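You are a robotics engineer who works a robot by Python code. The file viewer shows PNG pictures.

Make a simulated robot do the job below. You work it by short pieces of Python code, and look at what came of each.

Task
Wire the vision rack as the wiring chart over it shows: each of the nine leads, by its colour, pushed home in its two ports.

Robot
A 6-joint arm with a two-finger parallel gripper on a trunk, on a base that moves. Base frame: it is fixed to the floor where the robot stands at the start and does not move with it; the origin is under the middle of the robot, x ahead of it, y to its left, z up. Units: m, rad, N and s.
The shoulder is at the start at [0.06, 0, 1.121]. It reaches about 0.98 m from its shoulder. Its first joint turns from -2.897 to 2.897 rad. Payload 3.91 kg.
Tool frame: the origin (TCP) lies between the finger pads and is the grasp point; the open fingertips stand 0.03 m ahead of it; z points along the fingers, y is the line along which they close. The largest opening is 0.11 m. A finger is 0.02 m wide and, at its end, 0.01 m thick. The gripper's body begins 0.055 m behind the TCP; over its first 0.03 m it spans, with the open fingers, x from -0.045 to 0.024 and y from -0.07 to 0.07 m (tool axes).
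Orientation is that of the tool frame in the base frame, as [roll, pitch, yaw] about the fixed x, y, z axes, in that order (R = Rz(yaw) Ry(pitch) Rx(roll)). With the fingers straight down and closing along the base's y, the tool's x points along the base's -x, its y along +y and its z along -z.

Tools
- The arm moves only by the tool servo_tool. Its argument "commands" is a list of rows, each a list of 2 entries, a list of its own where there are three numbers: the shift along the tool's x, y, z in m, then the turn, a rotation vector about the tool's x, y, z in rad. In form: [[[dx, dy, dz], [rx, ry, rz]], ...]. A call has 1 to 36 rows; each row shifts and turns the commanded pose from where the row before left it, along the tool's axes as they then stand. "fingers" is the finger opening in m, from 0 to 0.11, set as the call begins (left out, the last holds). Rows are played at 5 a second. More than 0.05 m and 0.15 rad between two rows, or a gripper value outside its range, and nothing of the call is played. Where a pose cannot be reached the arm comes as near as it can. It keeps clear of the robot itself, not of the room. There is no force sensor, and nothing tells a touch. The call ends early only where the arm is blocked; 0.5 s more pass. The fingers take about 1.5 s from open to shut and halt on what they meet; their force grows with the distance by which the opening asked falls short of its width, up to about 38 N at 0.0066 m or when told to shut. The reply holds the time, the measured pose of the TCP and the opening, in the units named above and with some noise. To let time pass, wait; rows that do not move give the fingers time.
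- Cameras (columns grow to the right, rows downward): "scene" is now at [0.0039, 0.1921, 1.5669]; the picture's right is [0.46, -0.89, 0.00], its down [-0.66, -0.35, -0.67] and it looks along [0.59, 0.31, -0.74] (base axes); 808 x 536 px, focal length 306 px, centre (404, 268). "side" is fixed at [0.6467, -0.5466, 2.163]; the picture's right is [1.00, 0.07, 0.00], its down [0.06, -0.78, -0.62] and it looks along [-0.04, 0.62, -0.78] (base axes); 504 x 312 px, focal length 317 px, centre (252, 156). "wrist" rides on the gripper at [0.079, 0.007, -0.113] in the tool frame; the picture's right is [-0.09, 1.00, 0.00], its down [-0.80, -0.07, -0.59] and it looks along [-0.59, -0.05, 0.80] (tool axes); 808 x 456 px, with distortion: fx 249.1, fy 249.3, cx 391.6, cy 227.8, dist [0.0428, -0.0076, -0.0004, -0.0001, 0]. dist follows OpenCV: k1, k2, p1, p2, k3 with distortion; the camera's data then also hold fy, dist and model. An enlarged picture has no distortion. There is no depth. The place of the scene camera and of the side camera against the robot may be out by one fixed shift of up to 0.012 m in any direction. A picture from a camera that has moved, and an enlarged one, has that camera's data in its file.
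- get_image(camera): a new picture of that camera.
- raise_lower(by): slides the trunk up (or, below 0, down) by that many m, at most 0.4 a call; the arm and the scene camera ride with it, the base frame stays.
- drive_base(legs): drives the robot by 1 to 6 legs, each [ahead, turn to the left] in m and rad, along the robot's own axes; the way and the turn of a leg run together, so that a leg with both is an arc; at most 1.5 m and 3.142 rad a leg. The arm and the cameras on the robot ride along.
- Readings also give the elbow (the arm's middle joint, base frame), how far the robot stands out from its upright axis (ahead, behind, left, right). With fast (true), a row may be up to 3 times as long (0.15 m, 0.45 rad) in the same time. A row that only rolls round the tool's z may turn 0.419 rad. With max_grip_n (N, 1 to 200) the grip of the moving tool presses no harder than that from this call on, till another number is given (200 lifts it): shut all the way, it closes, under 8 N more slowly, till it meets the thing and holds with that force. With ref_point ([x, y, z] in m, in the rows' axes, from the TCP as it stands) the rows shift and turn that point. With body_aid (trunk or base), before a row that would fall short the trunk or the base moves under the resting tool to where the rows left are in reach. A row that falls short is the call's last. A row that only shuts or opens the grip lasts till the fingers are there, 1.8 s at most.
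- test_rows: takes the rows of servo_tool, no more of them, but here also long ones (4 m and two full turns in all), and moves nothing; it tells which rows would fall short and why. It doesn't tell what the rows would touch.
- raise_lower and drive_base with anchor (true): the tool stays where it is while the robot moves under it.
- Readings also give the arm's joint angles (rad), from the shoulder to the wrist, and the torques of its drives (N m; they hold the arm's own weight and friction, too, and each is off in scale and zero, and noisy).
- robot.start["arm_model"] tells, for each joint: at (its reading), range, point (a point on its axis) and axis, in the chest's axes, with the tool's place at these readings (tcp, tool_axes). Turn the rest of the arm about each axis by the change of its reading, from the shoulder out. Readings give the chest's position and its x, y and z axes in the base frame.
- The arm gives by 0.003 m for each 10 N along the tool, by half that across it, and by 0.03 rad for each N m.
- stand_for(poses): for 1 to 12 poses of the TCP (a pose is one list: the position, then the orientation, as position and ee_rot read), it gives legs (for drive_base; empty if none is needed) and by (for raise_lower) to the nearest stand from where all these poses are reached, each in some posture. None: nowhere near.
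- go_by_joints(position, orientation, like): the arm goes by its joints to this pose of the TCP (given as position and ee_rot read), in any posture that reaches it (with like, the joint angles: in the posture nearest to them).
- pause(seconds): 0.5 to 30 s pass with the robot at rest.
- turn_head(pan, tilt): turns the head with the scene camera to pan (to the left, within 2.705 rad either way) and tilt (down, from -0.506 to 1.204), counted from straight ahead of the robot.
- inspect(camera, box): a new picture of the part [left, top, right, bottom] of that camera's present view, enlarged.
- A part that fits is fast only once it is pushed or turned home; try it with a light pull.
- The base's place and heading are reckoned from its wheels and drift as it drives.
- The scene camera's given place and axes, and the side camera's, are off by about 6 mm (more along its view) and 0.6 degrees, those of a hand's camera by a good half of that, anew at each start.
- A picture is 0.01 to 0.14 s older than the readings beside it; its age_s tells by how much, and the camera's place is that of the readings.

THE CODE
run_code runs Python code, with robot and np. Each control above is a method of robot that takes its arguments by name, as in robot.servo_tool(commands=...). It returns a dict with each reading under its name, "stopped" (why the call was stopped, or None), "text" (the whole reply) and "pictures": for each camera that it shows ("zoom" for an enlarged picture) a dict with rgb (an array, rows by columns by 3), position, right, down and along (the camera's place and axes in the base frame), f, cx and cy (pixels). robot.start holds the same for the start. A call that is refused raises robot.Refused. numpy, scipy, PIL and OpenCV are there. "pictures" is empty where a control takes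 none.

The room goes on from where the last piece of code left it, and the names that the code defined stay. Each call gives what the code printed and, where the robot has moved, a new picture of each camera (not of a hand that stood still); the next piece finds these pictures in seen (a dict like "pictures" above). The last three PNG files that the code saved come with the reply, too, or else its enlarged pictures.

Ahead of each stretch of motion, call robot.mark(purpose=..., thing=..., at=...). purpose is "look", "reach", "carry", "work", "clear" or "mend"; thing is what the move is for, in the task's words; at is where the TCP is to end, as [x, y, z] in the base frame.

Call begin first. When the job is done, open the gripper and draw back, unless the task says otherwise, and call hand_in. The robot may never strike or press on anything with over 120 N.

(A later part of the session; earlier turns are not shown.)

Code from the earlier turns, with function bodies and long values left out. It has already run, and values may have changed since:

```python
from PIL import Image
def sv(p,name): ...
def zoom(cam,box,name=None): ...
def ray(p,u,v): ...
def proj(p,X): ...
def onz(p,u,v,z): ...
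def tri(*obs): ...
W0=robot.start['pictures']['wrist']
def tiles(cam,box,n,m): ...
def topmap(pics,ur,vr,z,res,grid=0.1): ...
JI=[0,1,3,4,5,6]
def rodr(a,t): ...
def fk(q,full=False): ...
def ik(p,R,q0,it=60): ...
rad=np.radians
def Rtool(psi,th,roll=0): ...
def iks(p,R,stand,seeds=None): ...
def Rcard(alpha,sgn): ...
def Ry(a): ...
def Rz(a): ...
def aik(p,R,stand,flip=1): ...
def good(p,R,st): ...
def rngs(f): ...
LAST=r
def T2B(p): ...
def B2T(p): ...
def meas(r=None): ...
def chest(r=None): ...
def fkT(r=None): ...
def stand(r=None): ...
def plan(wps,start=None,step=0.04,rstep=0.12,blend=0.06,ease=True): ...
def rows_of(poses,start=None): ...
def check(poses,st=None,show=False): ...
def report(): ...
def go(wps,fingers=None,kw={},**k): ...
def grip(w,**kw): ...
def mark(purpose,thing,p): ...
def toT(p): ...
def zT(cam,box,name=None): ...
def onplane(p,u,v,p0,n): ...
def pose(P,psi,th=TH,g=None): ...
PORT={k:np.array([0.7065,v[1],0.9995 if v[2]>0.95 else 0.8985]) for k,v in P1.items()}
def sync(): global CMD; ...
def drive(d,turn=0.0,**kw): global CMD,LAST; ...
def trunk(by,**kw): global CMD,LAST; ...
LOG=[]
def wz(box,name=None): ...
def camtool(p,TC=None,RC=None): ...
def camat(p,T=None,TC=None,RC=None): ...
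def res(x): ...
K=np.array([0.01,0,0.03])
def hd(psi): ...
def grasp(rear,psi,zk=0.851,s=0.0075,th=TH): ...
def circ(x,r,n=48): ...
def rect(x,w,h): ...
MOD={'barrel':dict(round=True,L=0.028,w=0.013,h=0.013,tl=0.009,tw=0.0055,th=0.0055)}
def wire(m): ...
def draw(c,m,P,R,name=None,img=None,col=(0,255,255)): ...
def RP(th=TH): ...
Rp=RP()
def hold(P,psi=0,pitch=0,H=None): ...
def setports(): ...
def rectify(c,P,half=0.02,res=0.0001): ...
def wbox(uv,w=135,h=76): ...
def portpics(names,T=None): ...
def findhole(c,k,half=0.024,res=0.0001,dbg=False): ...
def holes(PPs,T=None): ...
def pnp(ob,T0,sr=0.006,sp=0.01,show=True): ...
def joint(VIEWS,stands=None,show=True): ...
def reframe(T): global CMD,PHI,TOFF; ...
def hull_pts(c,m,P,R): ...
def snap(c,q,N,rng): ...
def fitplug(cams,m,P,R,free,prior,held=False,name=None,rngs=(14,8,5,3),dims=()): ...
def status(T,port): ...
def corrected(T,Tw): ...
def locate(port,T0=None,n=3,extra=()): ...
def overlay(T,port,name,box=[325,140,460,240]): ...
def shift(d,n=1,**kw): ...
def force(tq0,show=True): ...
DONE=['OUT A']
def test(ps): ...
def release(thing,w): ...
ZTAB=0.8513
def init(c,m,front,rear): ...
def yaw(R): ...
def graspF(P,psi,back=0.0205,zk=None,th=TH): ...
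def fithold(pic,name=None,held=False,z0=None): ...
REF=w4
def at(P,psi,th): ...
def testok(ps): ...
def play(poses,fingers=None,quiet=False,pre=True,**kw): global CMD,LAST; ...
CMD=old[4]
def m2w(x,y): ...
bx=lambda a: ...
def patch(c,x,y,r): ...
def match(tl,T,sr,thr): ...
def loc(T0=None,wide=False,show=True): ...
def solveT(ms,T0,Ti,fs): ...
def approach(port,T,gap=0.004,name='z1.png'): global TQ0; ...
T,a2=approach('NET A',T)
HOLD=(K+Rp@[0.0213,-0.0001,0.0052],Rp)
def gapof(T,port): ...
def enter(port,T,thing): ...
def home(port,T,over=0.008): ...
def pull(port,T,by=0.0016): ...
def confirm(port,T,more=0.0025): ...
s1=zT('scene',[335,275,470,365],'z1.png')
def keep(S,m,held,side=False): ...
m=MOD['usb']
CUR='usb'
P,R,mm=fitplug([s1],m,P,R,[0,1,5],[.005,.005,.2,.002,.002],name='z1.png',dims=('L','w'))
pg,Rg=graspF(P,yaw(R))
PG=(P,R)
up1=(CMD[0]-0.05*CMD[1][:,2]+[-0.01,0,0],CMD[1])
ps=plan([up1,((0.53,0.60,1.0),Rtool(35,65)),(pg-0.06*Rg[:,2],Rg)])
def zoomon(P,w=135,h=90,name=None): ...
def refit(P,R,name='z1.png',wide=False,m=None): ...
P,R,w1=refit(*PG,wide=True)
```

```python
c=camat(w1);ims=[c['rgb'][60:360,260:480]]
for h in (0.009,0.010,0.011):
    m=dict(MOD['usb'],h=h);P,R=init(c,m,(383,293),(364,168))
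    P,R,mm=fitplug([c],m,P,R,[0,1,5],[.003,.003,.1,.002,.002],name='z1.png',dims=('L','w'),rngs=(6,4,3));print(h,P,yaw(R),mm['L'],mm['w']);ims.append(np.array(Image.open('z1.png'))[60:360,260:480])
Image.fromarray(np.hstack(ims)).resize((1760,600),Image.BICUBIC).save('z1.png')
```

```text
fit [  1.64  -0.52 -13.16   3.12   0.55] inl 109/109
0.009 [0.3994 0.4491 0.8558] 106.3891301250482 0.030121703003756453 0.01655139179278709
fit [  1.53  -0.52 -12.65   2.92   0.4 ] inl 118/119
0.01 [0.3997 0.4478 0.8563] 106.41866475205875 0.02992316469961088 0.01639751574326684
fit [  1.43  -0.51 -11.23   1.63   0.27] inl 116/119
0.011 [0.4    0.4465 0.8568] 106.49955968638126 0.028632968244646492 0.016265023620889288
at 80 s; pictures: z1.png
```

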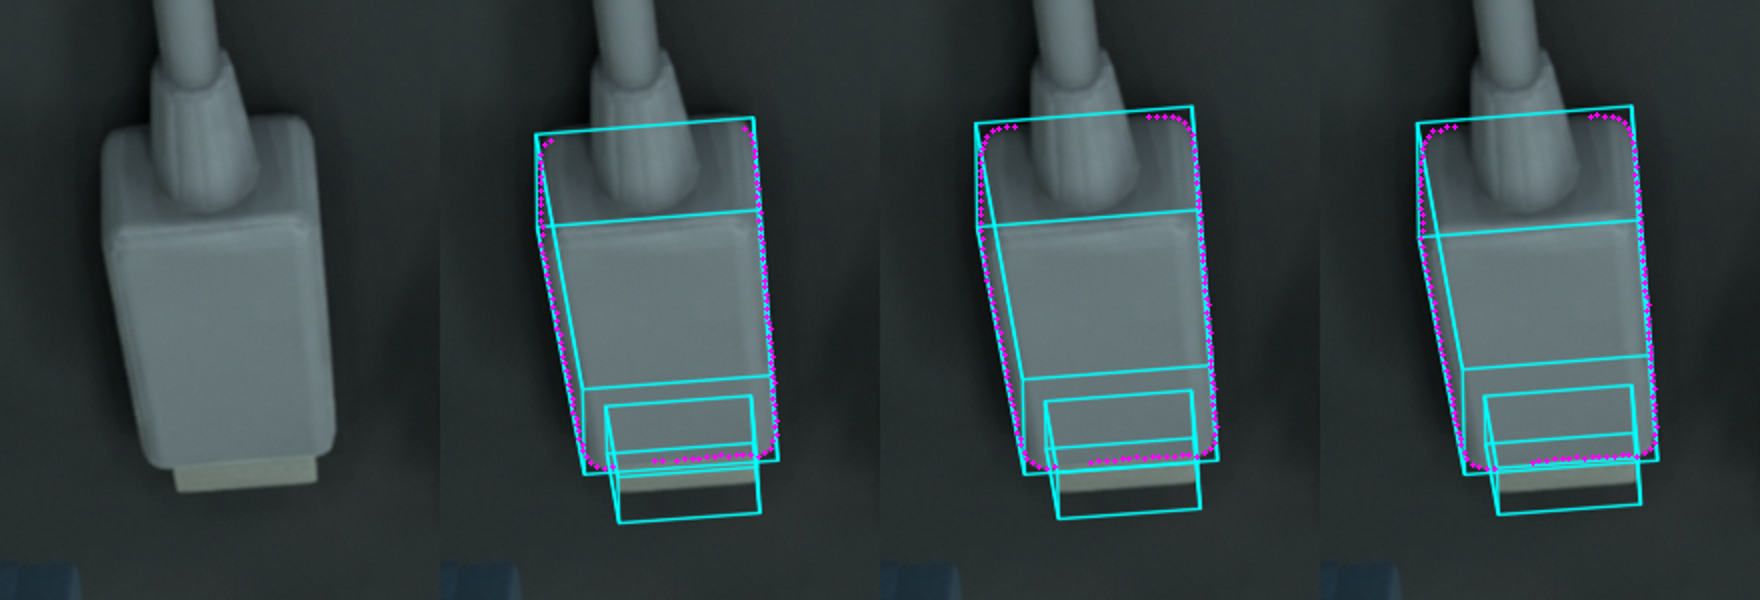

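```python
MOD['usb'].update(L=0.0273,w=0.016,h=0.012,tl=0.010,tw=0.0124,th=0.0045)
m=MOD['usb'];P,R=init(c,m,(383,295),(364,174));P,R,_=fitplug([c],m,P,R,[0,1,5],[.003,.003,.1],rngs=(6,4,3));print(P,yaw(R))
assert np.linalg.norm(P[:2]-[0.4003,0.4455])<0.002
def take(P,R,back=0.0215,name='z1.png',zk=None):
    global HOLD,REF
    pg,Rg=graspF(P,yaw(R),back=back,zk=zk)
    go([(pg,Rg)],step=0.02,kw=dict(quiet=True))
    w3=wz([325,135,460,225]);grip(0.0);REF=wz([325,135,460,225])
    m=MOD[CUR];H0=(K+Rp@[back,0,m['h']/2-0.001],Rp)
    H=fitplug([camtool(w3)],m,*H0,[0,1,2,5],[.004,.003,.0004,.03],rngs=(10,6,4,3));e=Rp.T@(H[0]-K);print('in hand',e*1e3)
    HOLD=(K+Rp@[e[0],0,e[2]],Rp)
    Image.fromarray(np.hstack([w3['rgb'][:,200:600],REF['rgb'][:,200:600],draw(camtool(REF),m,*HOLD)[:,200:600]])).save(name)
take(P,R)
assert 0.0135<LAST['width']<0.0165
mark('carry','grey lead, plug to BUS A',hold(PORT['BUS A'])[0])
ps=plan([(CMD[0]+[0.008,0,0.05],CMD[1]),hold((0.52,0.50,0.95),50),hold((0.63,0.545,0.92),5),hold(PORT['BUS A']-[0.030,0,0])],step=0.035);check(ps)
play(ps)
T=loc();status(T,'BUS A');a1=overlay(T,'BUS A','z2.png',box=[325,140,460,250])
def heldfit(pic,name=None):
    H=fitplug([camtool(pic)],MOD[CUR],*HOLD,[0,1,2,4,5],[.003,.003,.002,.02,.02],held=True,name=name,rngs=(7,4,3));e=Rp.T@(H[0]-K);print('held fit',e*1e3,'HOLD',Rp.T@(HOLD[0]-K)*1e3);return e,H
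heldfit(a1);
```

```text
fit [ 0.23 -0.37 -6.98] inl 117/118
[0.4002 0.4452 0.8573] 106.90628540702593
t 82.3 cmd [0.4083 0.4185 0.8832] meas-cmd mm [ 1.1  0.8 -0.3] fk-cmd [-0.1  0.9  0.4] rot mrad [-1.1 -1.8 -3.3] w 0.0149 
  q [2.079, 0.068, 0.0, 2.402, 0.4, 1.098, -2.632] tq [0.72, -8.77, -1.07, -6.82, 0.02, 0.19, 0.17] stand [ 0.1542  0.4197 90.0015  0.9308] stopped None
fit [-1.48  0.43  1.39  0.55] inl 104/121
in hand [20.0245  0.4342  6.385 ]
n 20 dmax 0.435 qmin [ 1.39 -0.16  2.15 -0.27  0.34 -2.62] qmax [2.08 0.15 2.38 0.66 1.23 0.42] dq [0.07 0.07 0.05 0.23 0.1  0.37] 
t 86.8 cmd [0.6501 0.5515 0.9246] meas-cmd mm [0.8 1.3 0.4] fk-cmd [0.4 0.6 1.1] rot mrad [-3.1 -6.4  5.5] w 0.0149 
  q [1.388, 0.152, 0.0, 2.147, -0.288, 0.332, 0.426] tq [0.14, -13.68, -1.21, -8.0, -0.23, -0.86, 0.21] stand [ 0.1541  0.4197 90.0015  0.9308] stopped None
loc n 130 inl 122 med 0.09 mm T-CMD mm [-0.17  0.8  -0.29] mrad [-1.9 -2.2 -0.1]
BUS A tip-port mm [-20.11   0.75  -0.2 ] face gap 30.11 roll,pitch,yaw deg [-0.11 -0.13 -0.  ]
fit [  -0.26   -0.11    1.42 -113.38    1.17] inl 66/66
held fit [19.7624 -0.1093  7.8094] HOLD [20.0245  0.      6.385 ]
at 87 s; pictures: scene, wrist, side, z1.png, z2.png
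```

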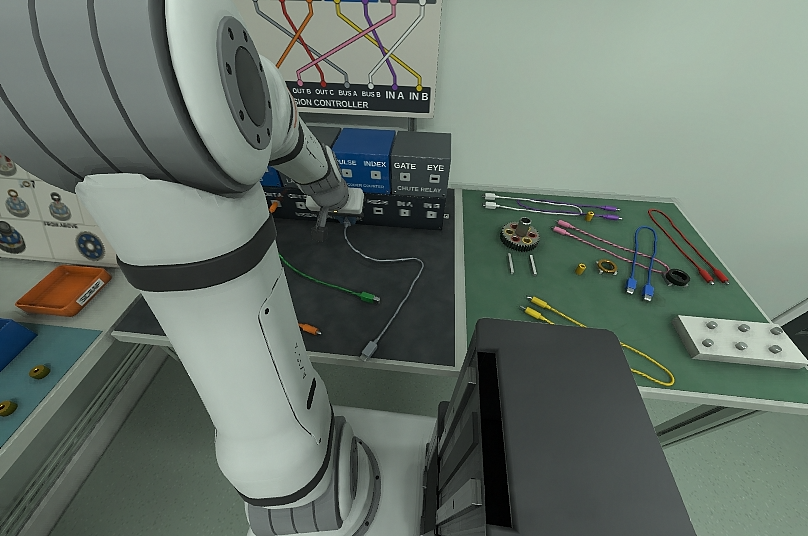

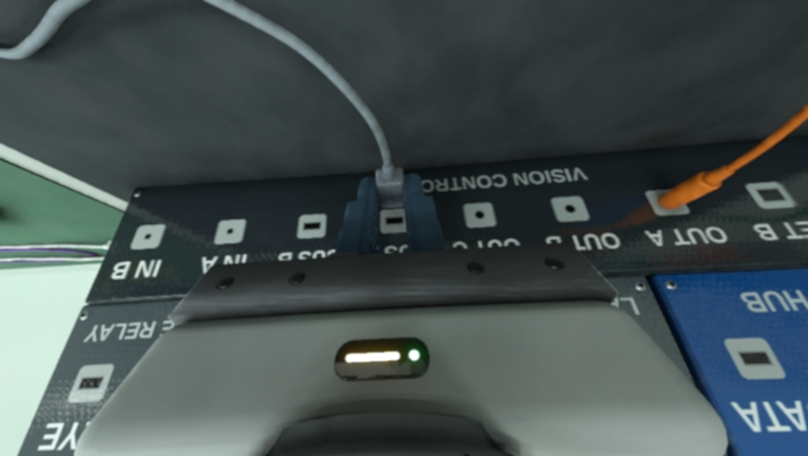

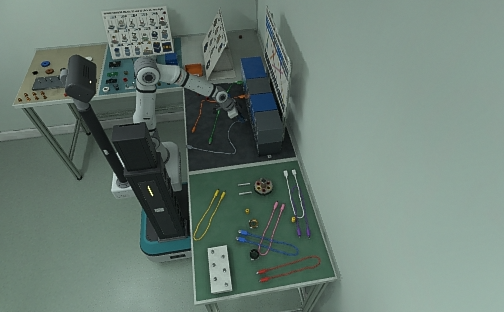

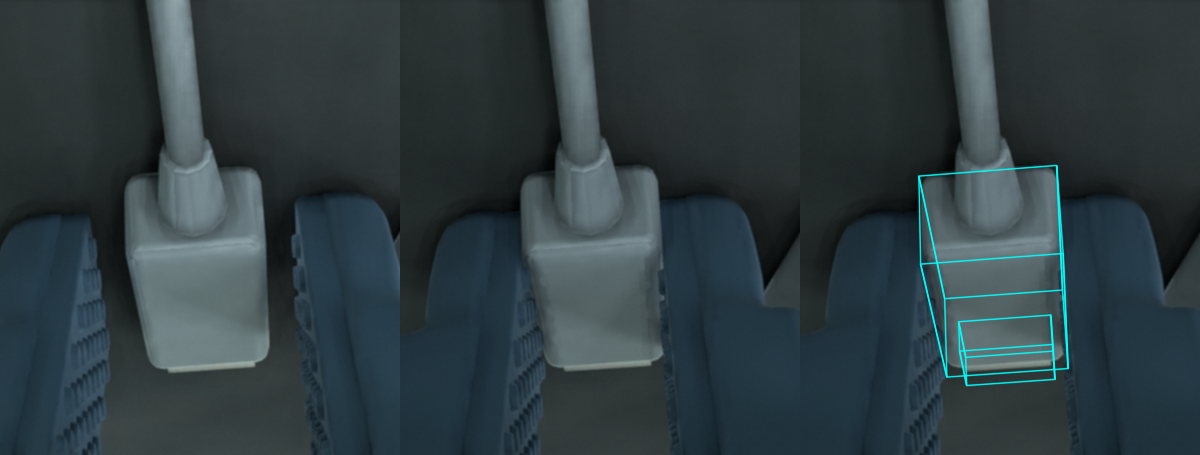

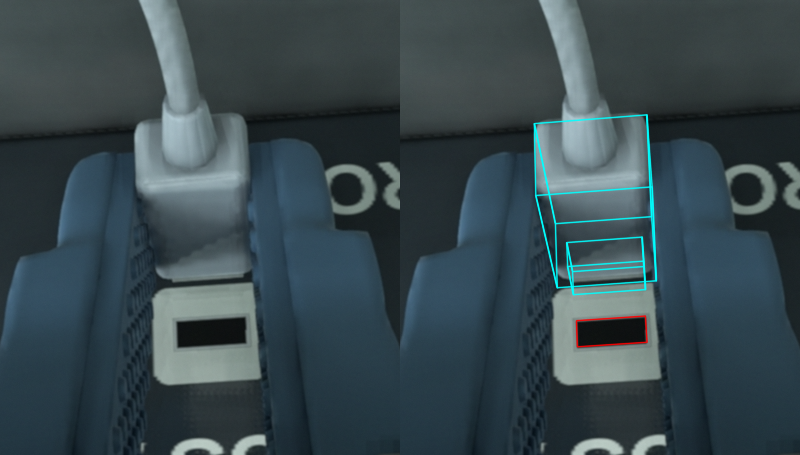

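```python
def keep(S,m,held):
    k=~((S[:,0]<-m['L']+0.002)&(np.abs(S[:,1])<0.0048)&(S[:,2]<0))
    if m['round'] or m['th']<0.006: k&=~((S[:,0]>-0.002)&(np.abs(S[:,1])<(m['tw']/2+0.0003))&(S[:,2]>0))
    if held: k&=~((np.abs(S[:,1])>m['w']/2-0.0013)&(S[:,0]>-m['L']+0.0035)&(S[:,0]<-0.002))
    return k
gp=[p for p in LOG if 71.5<p['t']<75.5 and abs(p['f']-a2['f'])<1][-4:];print(len(gp))
Hg=(K+Rp@[0.0215,-0.00025,0.0046],Rp)
P_,R_,mm=fitplug([camtool(p) for p in gp],MOD['net'],*Hg,[0,1,2],[.0003,.0003,.00003,.002,.002],held=True,name='z1.png',dims=('L','w'),rngs=(6,4,3));print(Rp.T@(P_-K),mm)
for k in('net','usb'): MOD[k].update(L=float(mm['L']),w=float(mm['w']))
HOLD=(K+Rp@[0.0202,-0.00025,0.0046],Rp)
def heldfit(pic,name=None,sz=0.0005,pitch=False):
    H=fitplug([camtool(pic)],MOD[CUR],*HOLD,[0,1,2]+([4] if pitch else []),[.003,.003,sz]+([.05] if pitch else []),held=True,name=name,rngs=(5,4,3));e=Rp.T@(H[0]-K);print('held fit',e*1e3,'HOLD',Rp.T@(HOLD[0]-K)*1e3);return e,H
heldfit(a1,'z2.png');heldfit(a1,sz=0.003);heldfit(a1,sz=0.003,pitch=True);
```

```text
4
fit [1.14 0.11 0.   0.39 0.17] inl 307/316
[ 0.0226 -0.0001  0.0046] {'round': False, 'L': np.float64(0.02738700831259906), 'w': np.float64(0.01617494369249462), 'h': 0.012, 'tl': 0.011, 'tw': 0.0116, 'th': 0.008, 'b': 0.0015}
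fit [ 1.04  0.05 -0.16] inl 54/57
held fit [21.2389 -0.2005  4.4401] HOLD [20.2  -0.25  4.6 ]
fit [ 1.16  0.04 -0.25] inl 54/57
held fit [21.3561 -0.211   4.3481] HOLD [20.2  -0.25  4.6 ]
fit [  1.35   0.03  -0.13 -15.19] inl 56/58
held fit [21.5514 -0.2222  4.4735] HOLD [20.2  -0.25  4.6 ]
at 87 s; pictures: z1.png, z2.png
```

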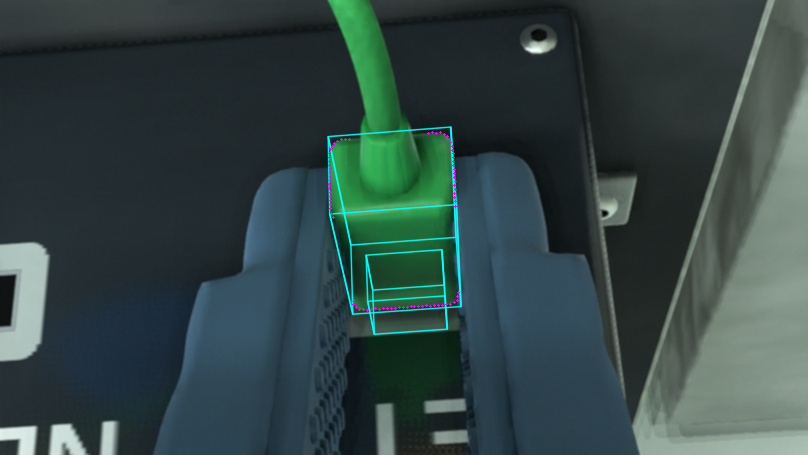

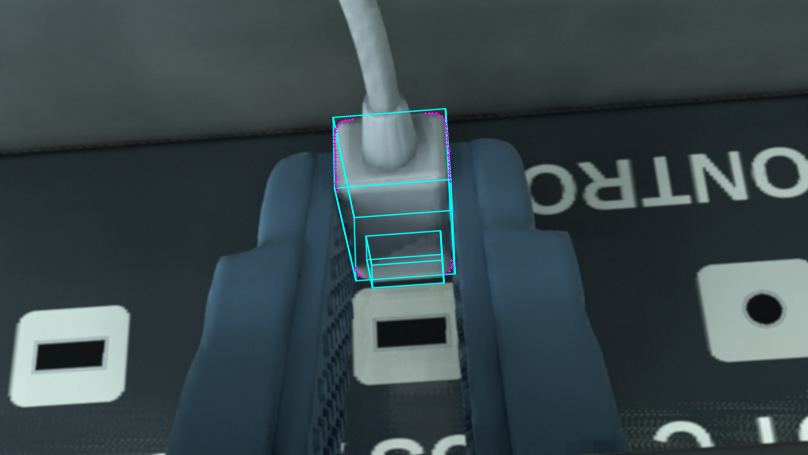

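```python
HOLD=(K+Rp@[0.0213,-0.0002,0.00445],Rp)
T,a2=approach('BUS A',T);LAG0=CMD[0][0]-T[0][0]
T=enter('BUS A',T,'grey lead, plug into BUS A');overlay(T,'BUS A','z2.png')
if gapof(T,'BUS A')<MOD[CUR]['tl']-0.0023:
    T=home('BUS A',T,over=0.008)
    T,adv=confirm('BUS A',T);print('advanced',adv)
    if adv<0.0004 and gapof(T,'BUS A')<0:
        g=gapof(T,'BUS A');T=pull('BUS A',T);print('came out by',gapof(T,'BUS A')-g)
    overlay(T,'BUS A','z3.png')
```

```text
loc n 143 inl 134 med 0.07 mm T-CMD mm [-0.4   1.06 -0.86] mrad [-3.4 -2.9  0.4]
BUS A tip-port mm [-4.21  0.23 -0.55] face gap 14.22 roll,pitch,yaw deg [-0.09 -0.04  0.03]
loc n 140 inl 133 med 0.06 mm T-CMD mm [-1.62  0.94 -1.18] mrad [-5.6 -1.1  0.5]
BUS A tip-port mm [ 3.23 -0.18 -0.39] face gap 6.77 roll,pitch,yaw deg [-0.12  0.1   0.  ]
force on plug N [1.2 0.6 1.7]
loc n 135 inl 129 med 0.05 mm T-CMD mm [-7.07  1.14 -0.75] mrad [-6.3 14.1  0.1]
BUS A tip-port mm [10.93 -0.01 -0.53] face gap -0.93 roll,pitch,yaw deg [-0.16  0.98 -0.02]
force on plug N [13.2 -0.9  2. ]
BUS A tip-port mm [10.97 -0.   -0.57] face gap -0.97 roll,pitch,yaw deg [-0.19  1.34 -0.01]
force on plug N [20.   0.6  0.9]
advanced 4.492748608131425e-05
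loc n 136 inl 131 med 0.05 mm T-CMD mm [ 0.66  1.08 -1.11] mrad [-4.5  1.3  0.4]
BUS A tip-port mm [10.95 -0.   -0.4 ] face gap -0.95 roll,pitch,yaw deg [-0.06  0.24  0.  ]
force on plug N [-3.   0.9  3.4]
came out by 2.4031957420511674e-05
at 90 s; pictures: scene, wrist, side, z1.png, z2.png, z3.png
```

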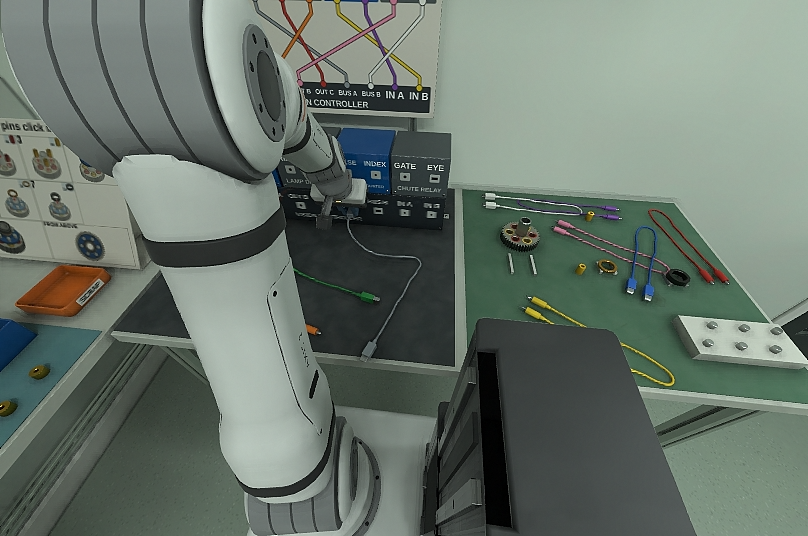

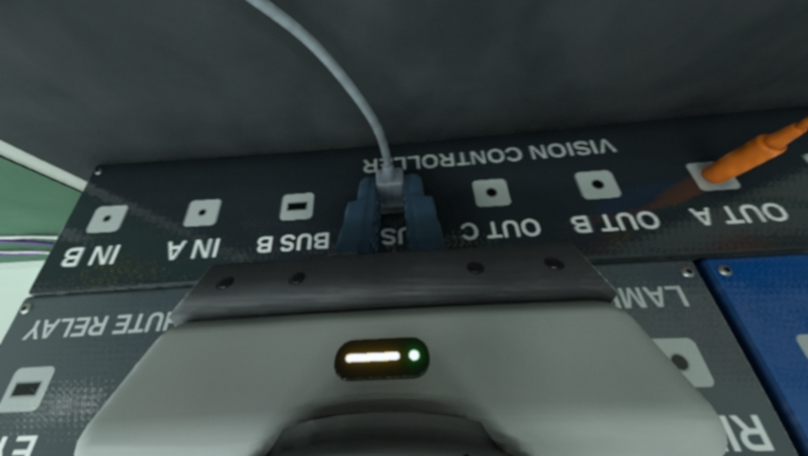

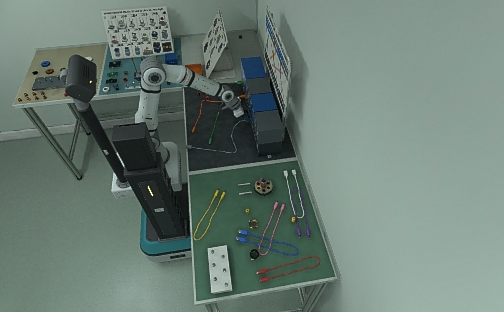

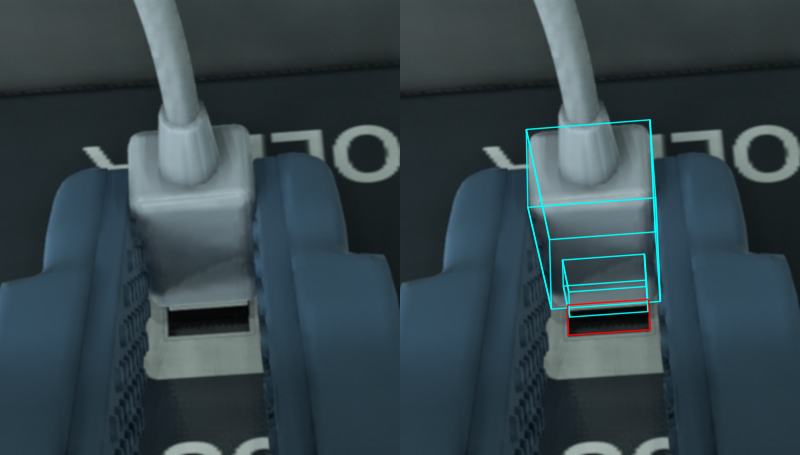

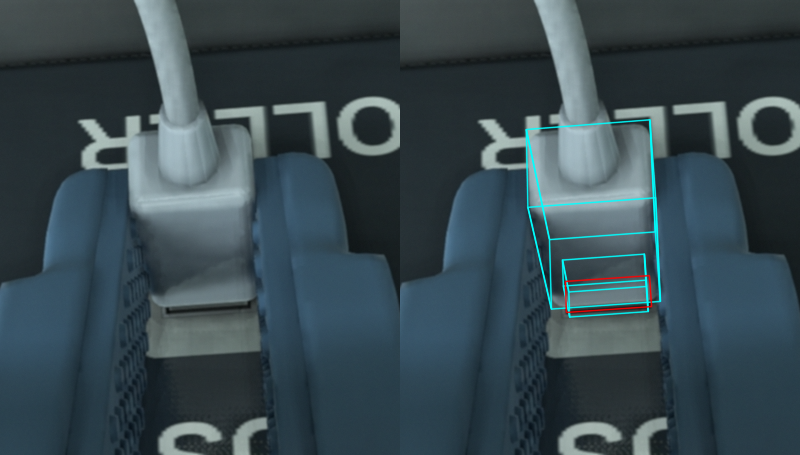

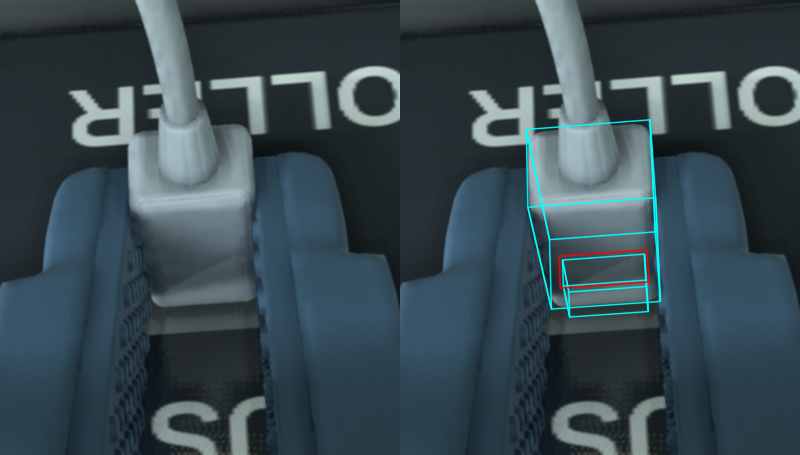

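```python
DONE.append('BUS A')
release('grey lead, plug in BUS A',0.024)
s1=zT('scene',[580,220,715,310],'z1.png')
CUR='net';m=MOD[CUR]
for vb in(0.25,0.27,0.29,0.31):
    st=(0.154,vb,90,0.9308)
    pg,Rg=graspF((0.56,-0.088),155)
    print(vb,[ (None if q is None else np.round(q[JI],2),round(d,3)) for q,d in (aik(pg,Rg,st),aik(pg+[-0.01,0.01,0.05],Rg,st),aik(*hold((0.70,0.8815,1.0)),st))])
```

```text
0.25 [(array([ 2.28,  0.88,  1.05, -0.14,  1.71,  2.88]), np.float64(0.704)), (array([ 2.28,  0.8 ,  1.07, -0.14,  1.78,  2.87]), np.float64(0.701)), (array([ 0.63,  0.91,  0.6 , -0.43,  1.32,  0.98]), np.float64(0.758))]
0.27 [(array([ 2.31,  0.92,  0.97, -0.15,  1.75,  2.85]), np.float64(0.717)), (array([ 2.3 ,  0.84,  0.99, -0.15,  1.81,  2.85]), np.float64(0.714)), (array([ 0.65,  0.83,  0.76, -0.43,  1.25,  1.  ]), np.float64(0.743))]
0.29 [(array([ 2.33,  0.97,  0.87, -0.16,  1.8 ,  2.83]), np.float64(0.73)), (array([ 2.33,  0.89,  0.89, -0.16,  1.85,  2.82]), np.float64(0.727)), (array([ 0.66,  0.76,  0.89, -0.44,  1.19,  1.01]), np.float64(0.728))]
0.31 [(array([ 2.35,  1.03,  0.75, -0.17,  1.85,  2.8 ]), np.float64(0.744)), (array([ 2.35,  0.95,  0.78, -0.18,  1.9 ,  2.79]), np.float64(0.741)), (array([ 0.68,  0.7 ,  0.99, -0.44,  1.14,  1.01]), np.float64(0.714))]
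at 91 s; pictures: scene, wrist, side, z1.png
```

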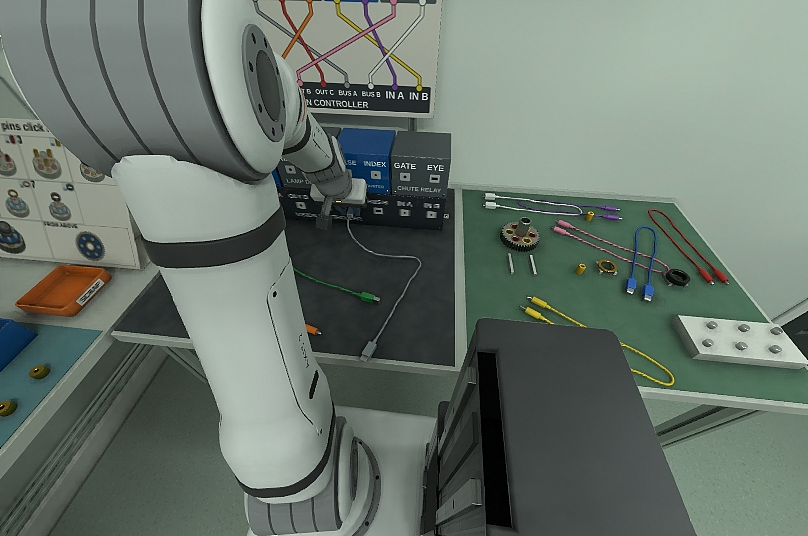

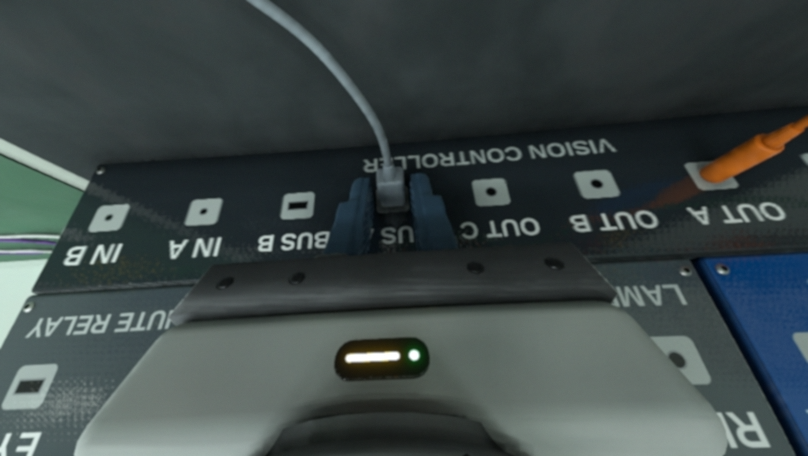

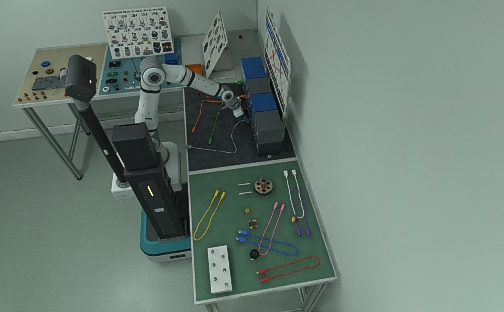

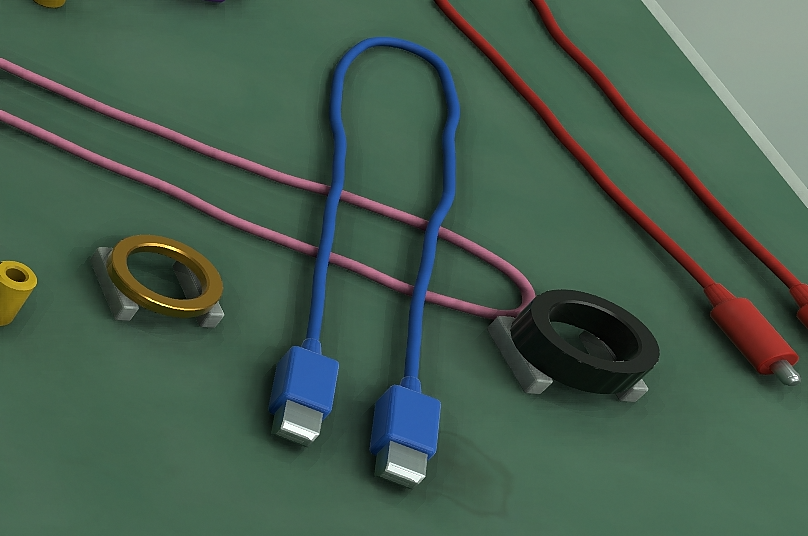

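```python
P,R=init(s1,m,(302,405),(313,350));P,R,_=fitplug([s1],m,P,R,[0,1,5],[.005,.005,.2]);print(P,yaw(R));PG=(P,R)
print('ring',onz(s1,167,270,0.863),'rail end',onz(s1,212,326,ZTAB),'nut',onz(s1,596,327,0.873))
pg,Rg=graspF(P,yaw(R));DV=np.array([0,0.14,0])
up1=(CMD[0]-0.05*CMD[1][:,2]+[-0.01,0,0],CMD[1])
ps=plan([up1,((0.57,0.36,1.02),Rtool(-70,72)),((0.56,0.16,1.02),Rtool(-150,70)),(pg-0.04*Rg[:,2]+[0,0,0.03]+DV,Rg)]);check(ps)
mark('reach','blue lead, first plug',pg)
play(ps,0.024)
drive(-0.14)
P,R,w1=refit(*PG,wide=True)
```

```text
fit [-1.4   1.48  7.88] inl 128/136
[ 0.5551 -0.0779  0.8573] 154.28422942677852
ring [ 0.6159 -0.0486  0.863 ] rail end [ 0.5997 -0.0655  0.8513] nut [ 0.5951 -0.1866  0.873 ]
n 34 dmax 0.747 qmin [ 1.4   0.    0.72 -0.36  0.39  0.34] qmax [ 2.3   0.96  2.1  -0.15  1.96  2.84] dq [0.04 0.08 0.12 0.04 0.07 0.12] 
t 98.3 cmd [0.5973 0.0418 0.9478] meas-cmd mm [ 0.2  2.2 -0.4] fk-cmd [-1.   1.   0.5] rot mrad [-2.7 -4.9  1.8] w 0.0239 
  q [2.304, 0.948, 0.0, 0.742, -0.15, 1.95, 2.838] tq [0.03, -27.0, -0.75, -8.74, -0.35, 0.23, 0.15] stand [ 0.1538  0.4197 90.0015  0.9301] stopped None
t 99.8 cmd [ 0.598  -0.1014  0.9475] meas-cmd mm [-0.4  1.6  1. ] fk-cmd [-1.   1.   0.5] rot mrad [-2.4 -5.8  2.2] w 0.0239 
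  q [2.304, 0.948, 0.0, 0.742, -0.15, 1.95, 2.836] tq [-0.55, -27.09, -0.95, -8.9, -0.22, 0.45, 0.22] stand [ 0.1546  0.2768 89.9779  0.9303] stopped None
fit [-5.2   3.84 -2.78] inl 124/124
[ 0.5581 -0.0836  0.8573] 154.12520390494123
at 100 s; pictures: scene, wrist, side, z1.png
```

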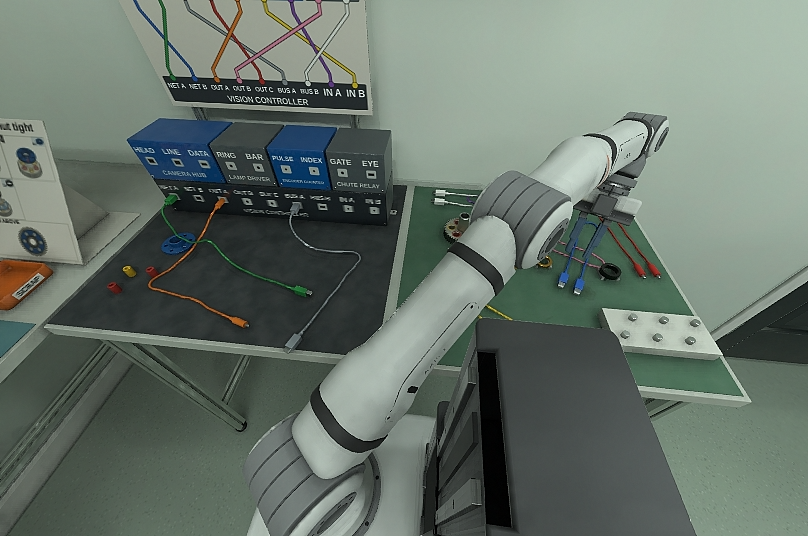

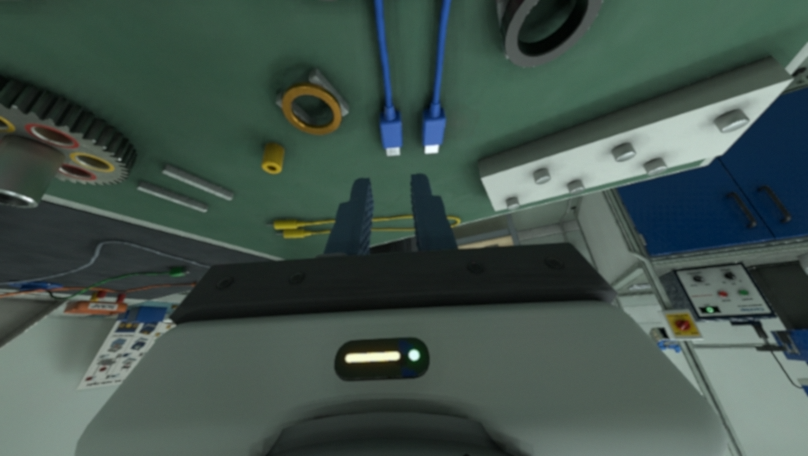

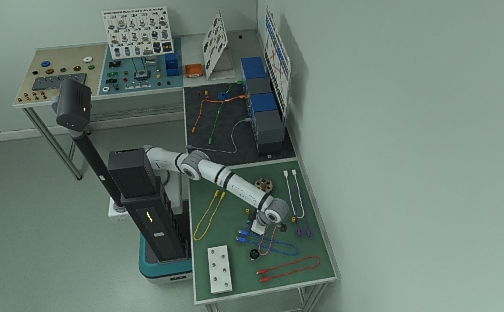

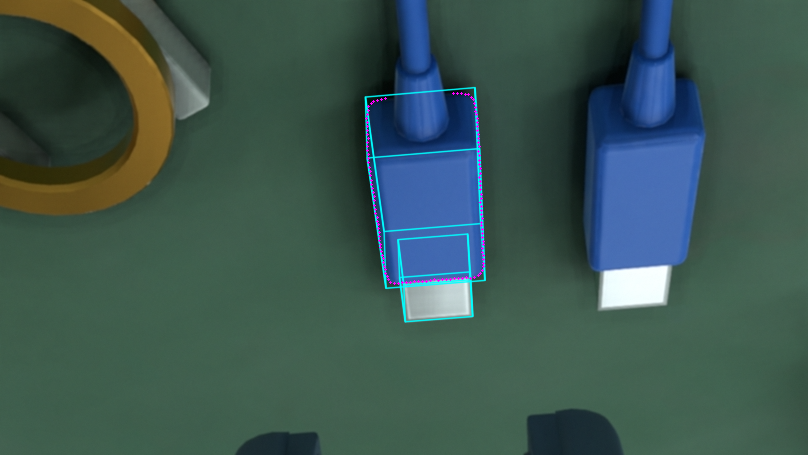

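```python
take(P,R)
def scenemap(name,box=[40,170,460,380],ur=(0.3,0.78),vr=(0.1,1.0),z=0.853):
    ts=[robot.get_image(camera='scene')['pictures']['scene']]+tiles('scene',box,2,2)
    Image.fromarray(topmap(ts,ur,vr,z,0.0008)).save(name)
scenemap('z2.png')
```

```text
t 102.1 cmd [ 0.5831 -0.0958  0.8832] meas-cmd mm [-1.1  2.5 -0.2] fk-cmd [-1.2  1.4 -1.2] rot mrad [-2.7 -4.9  5.6] w 0.0148 
  q [2.311, 0.922, 0.0, 0.97, -0.147, 1.749, 2.859] tq [0.15, -25.93, -0.9, -8.68, -0.35, 0.31, 0.25] stand [ 0.1537  0.2772 89.9723  0.9293] stopped None
fit [-0.15  0.89 -0.68 -2.03] inl 116/121
in hand [21.3475  0.8918  4.319 ]
at 102 s; pictures: scene, wrist, side, z1.png, z2.png
```

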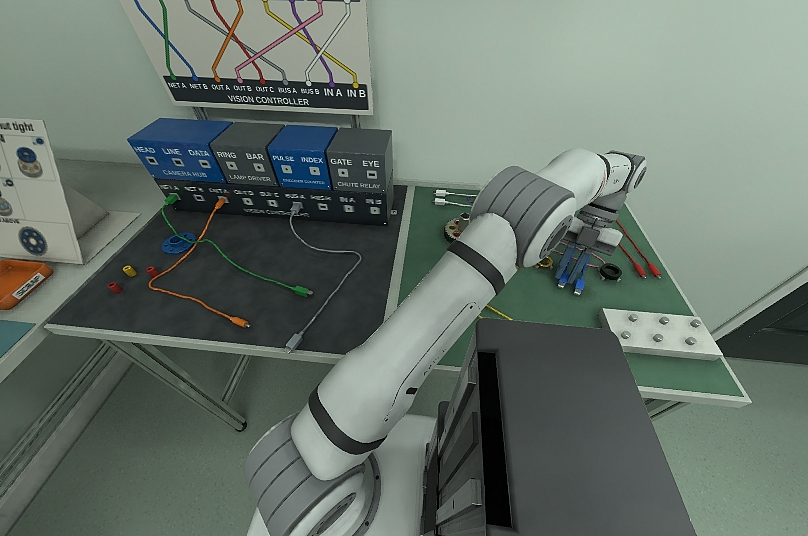

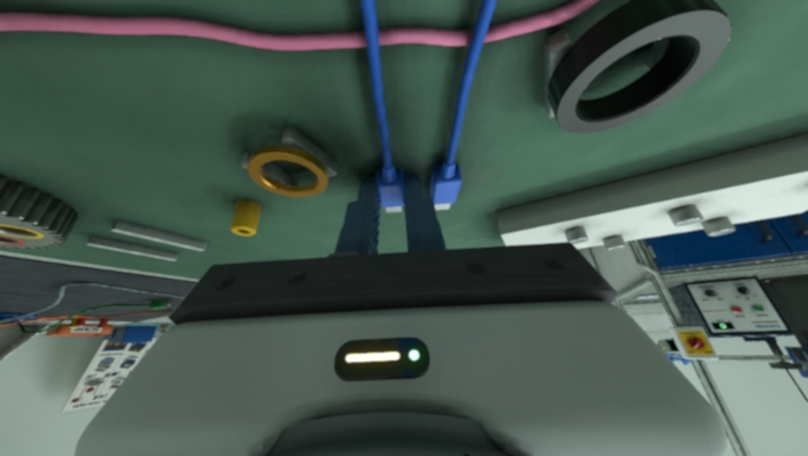

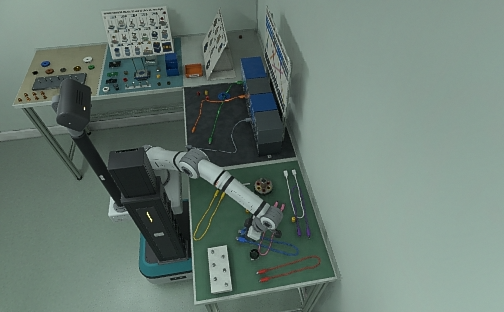

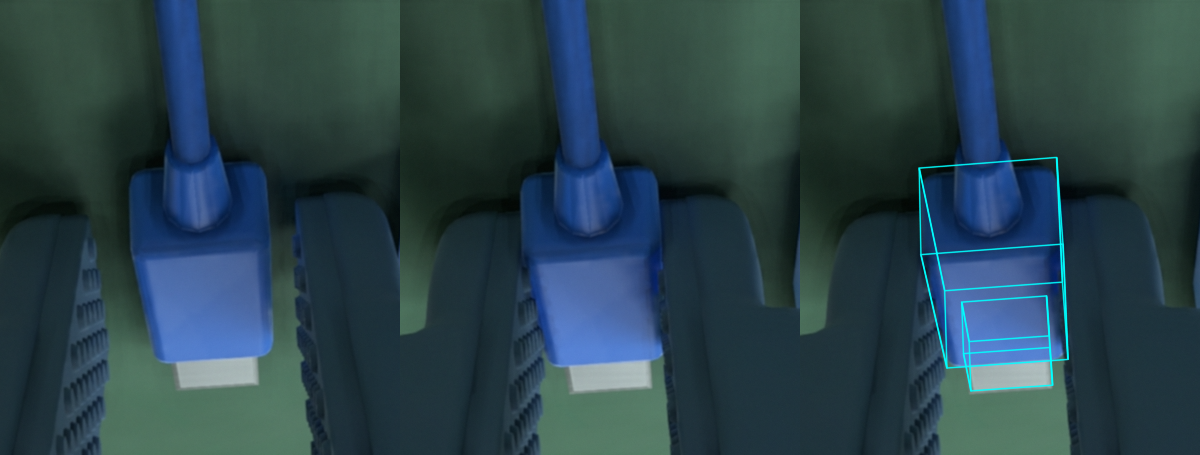

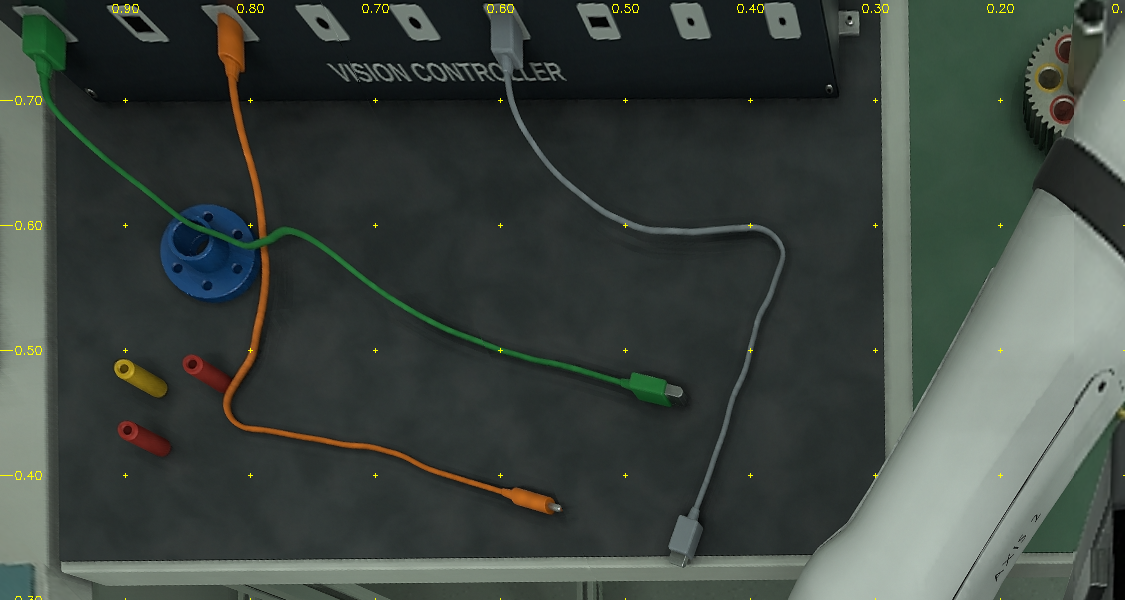

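```python
def hang(H,z,psi,th,off=0.075):
    o=off*np.cos(rad(60-th));return at(np.array([H[0],H[1],z])+o*hd(psi),psi,th)
mark('carry','blue lead, plug to NET B',hold(PORT['NET B'])[0])
p0=CMD[0]+CMD[1]@HOLD[0]
ps=plan([at(p0+[-0.003,-0.002,0.05],154,60),hang((0.62,-0.135),1.02,190,62),hang((0.60,-0.135),1.17,255,50),hang((0.565,-0.125),1.30,300,35),hang((0.53,-0.09),1.39,315,28)],step=0.035);check(ps,show=False)
play(ps)
zoom('side',[170,130,330,280],'z1.png');zoom('scene',[470,120,720,330],'z2.png');
```

```text
n 28 dmax 0.754 qmin [ 2.25  0.12  0.65 -0.64  0.85 -0.11] qmax [2.44 0.92 1.1  0.1  1.93 2.86] dq [0.03 0.06 0.06 0.13 0.09 0.16] 
t 108.2 cmd [ 0.5484 -0.1084  1.3979] meas-cmd mm [-3.3  2.1 -0. ] fk-cmd [-4.5  2.5  0. ] rot mrad [-4.  -5.7  1.9] w 0.0148 
  q [2.449, 0.101, 0.0, 1.098, 0.113, 0.859, -0.117] tq [-0.2, -12.66, -1.21, -9.18, -0.16, -1.33, 0.26] stand [ 0.1538  0.2773 89.9723  0.9293] stopped None
at 108 s; pictures: scene, wrist, side, z1.png, z2.png
```

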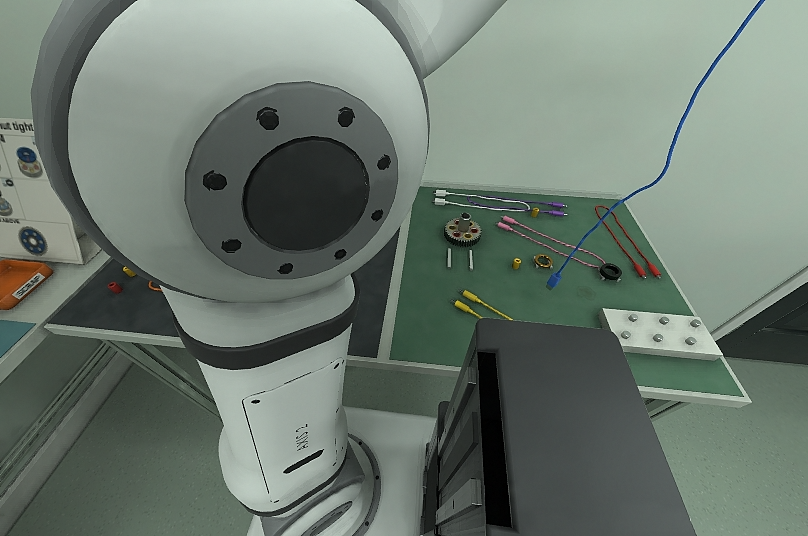

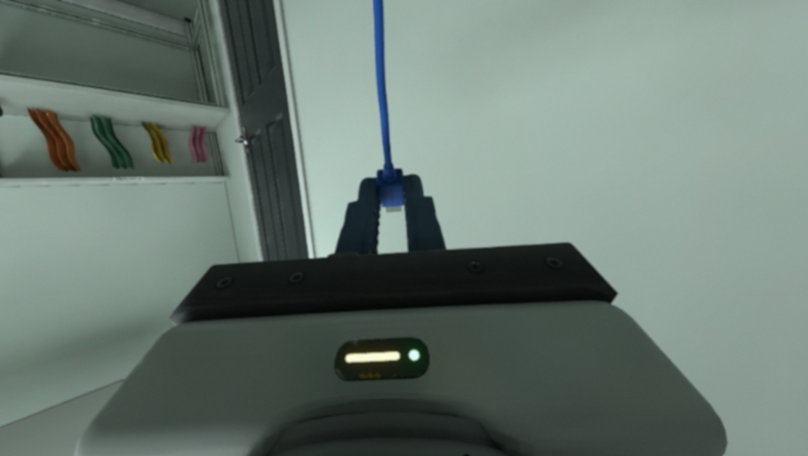

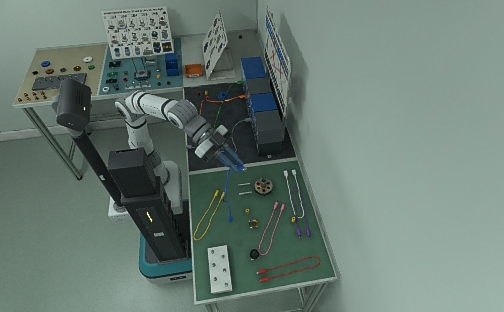

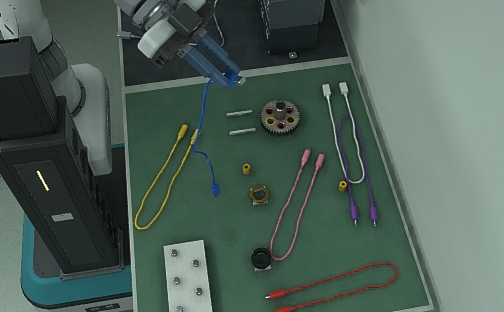

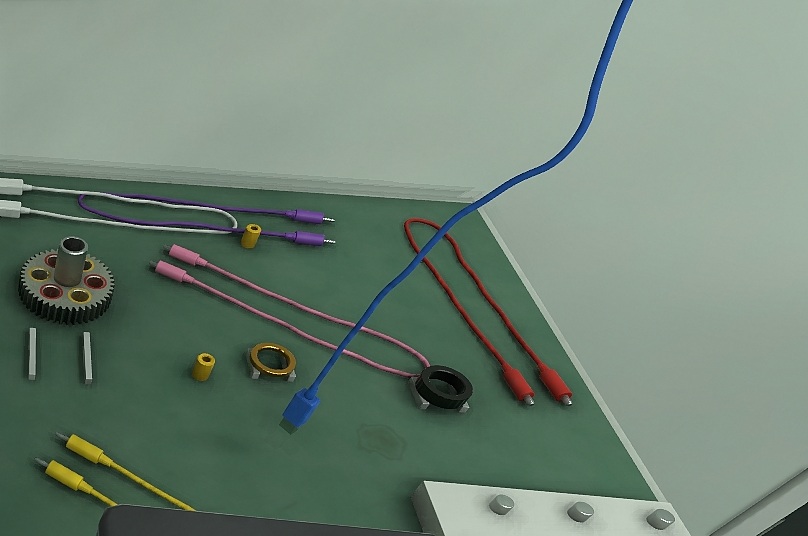

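```python
sd=zT('side',[195,180,279,232],'z1.png');sc=zT('scene',[500,240,635,330],'z2.png')
```

```text
at 112 s; pictures: z1.png, z2.png
```

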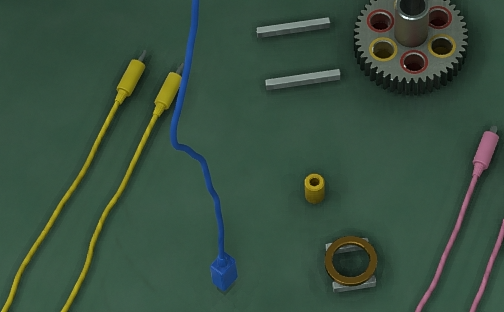

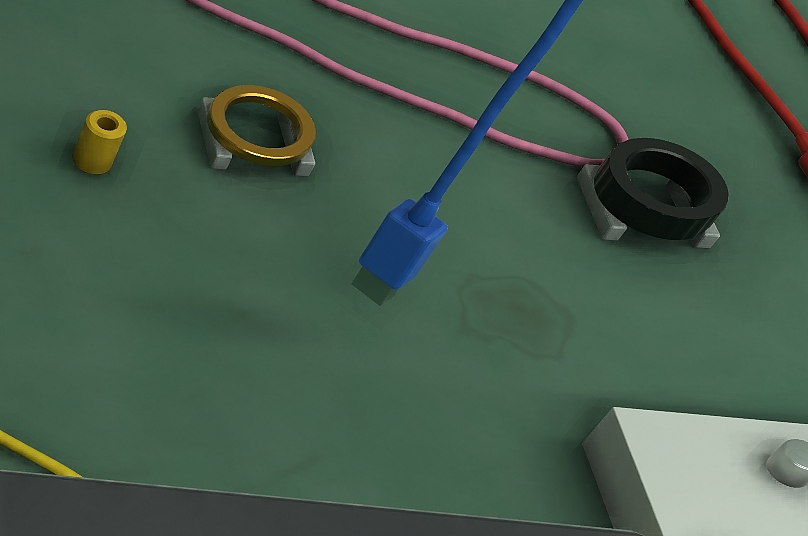

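```python
def zS(box,name=None):
    p=dict(zoom('side',box,name));Rm=Rz(rad(13.8)).T
    p['position']=Rm@p['position']+[0.0,-0.015,0]
    for k in('right','down','along'): p[k]=Rm@np.array(p[k])
    return p
sd=zS([195,180,279,232]);print(tri((sd,226,288),(sc,366,295)),'bush top',tri((sd,314,182),(sc,106,124)))
ps=plan([hang((0.52,0.10),1.40,345,30),hang((0.535,0.43),1.385,400,35)],step=0.03,rstep=0.1);check(ps)
play(ps)
zS([180,80,300,190],'z1.png');zoom('scene',[200,180,400,350],'z2.png');
```

```text
(array([ 0.5217, -0.0694,  0.8686]), [0.0049, 0.0049]) bush top (array([0.5995, 0.0091, 0.8642]), [0.0047, 0.0047])
n 21 dmax 0.697 qmin [ 1.55 -0.27  1.1   0.13  0.87 -0.66] qmax [ 2.44  0.1   1.41  0.58  1.22 -0.14] dq [0.07 0.05 0.05 0.06 0.03 0.07] 
t 116.2 cmd [0.5592 0.4503 1.3975] meas-cmd mm [-4.2  3.5 -1.5] fk-cmd [-3.9  2.3 -2.7] rot mrad [-2.4 -4.8  3.2] w 0.0148 
  q [1.543, -0.22, 0.0, 1.374, 0.576, 1.208, -0.658] tq [0.56, -5.7, -1.27, -9.66, 0.56, -1.0, 0.24] stand [ 0.1539  0.2774 89.9723  0.9293] stopped None
at 116 s; pictures: scene, wrist, side, z1.png, z2.png
```

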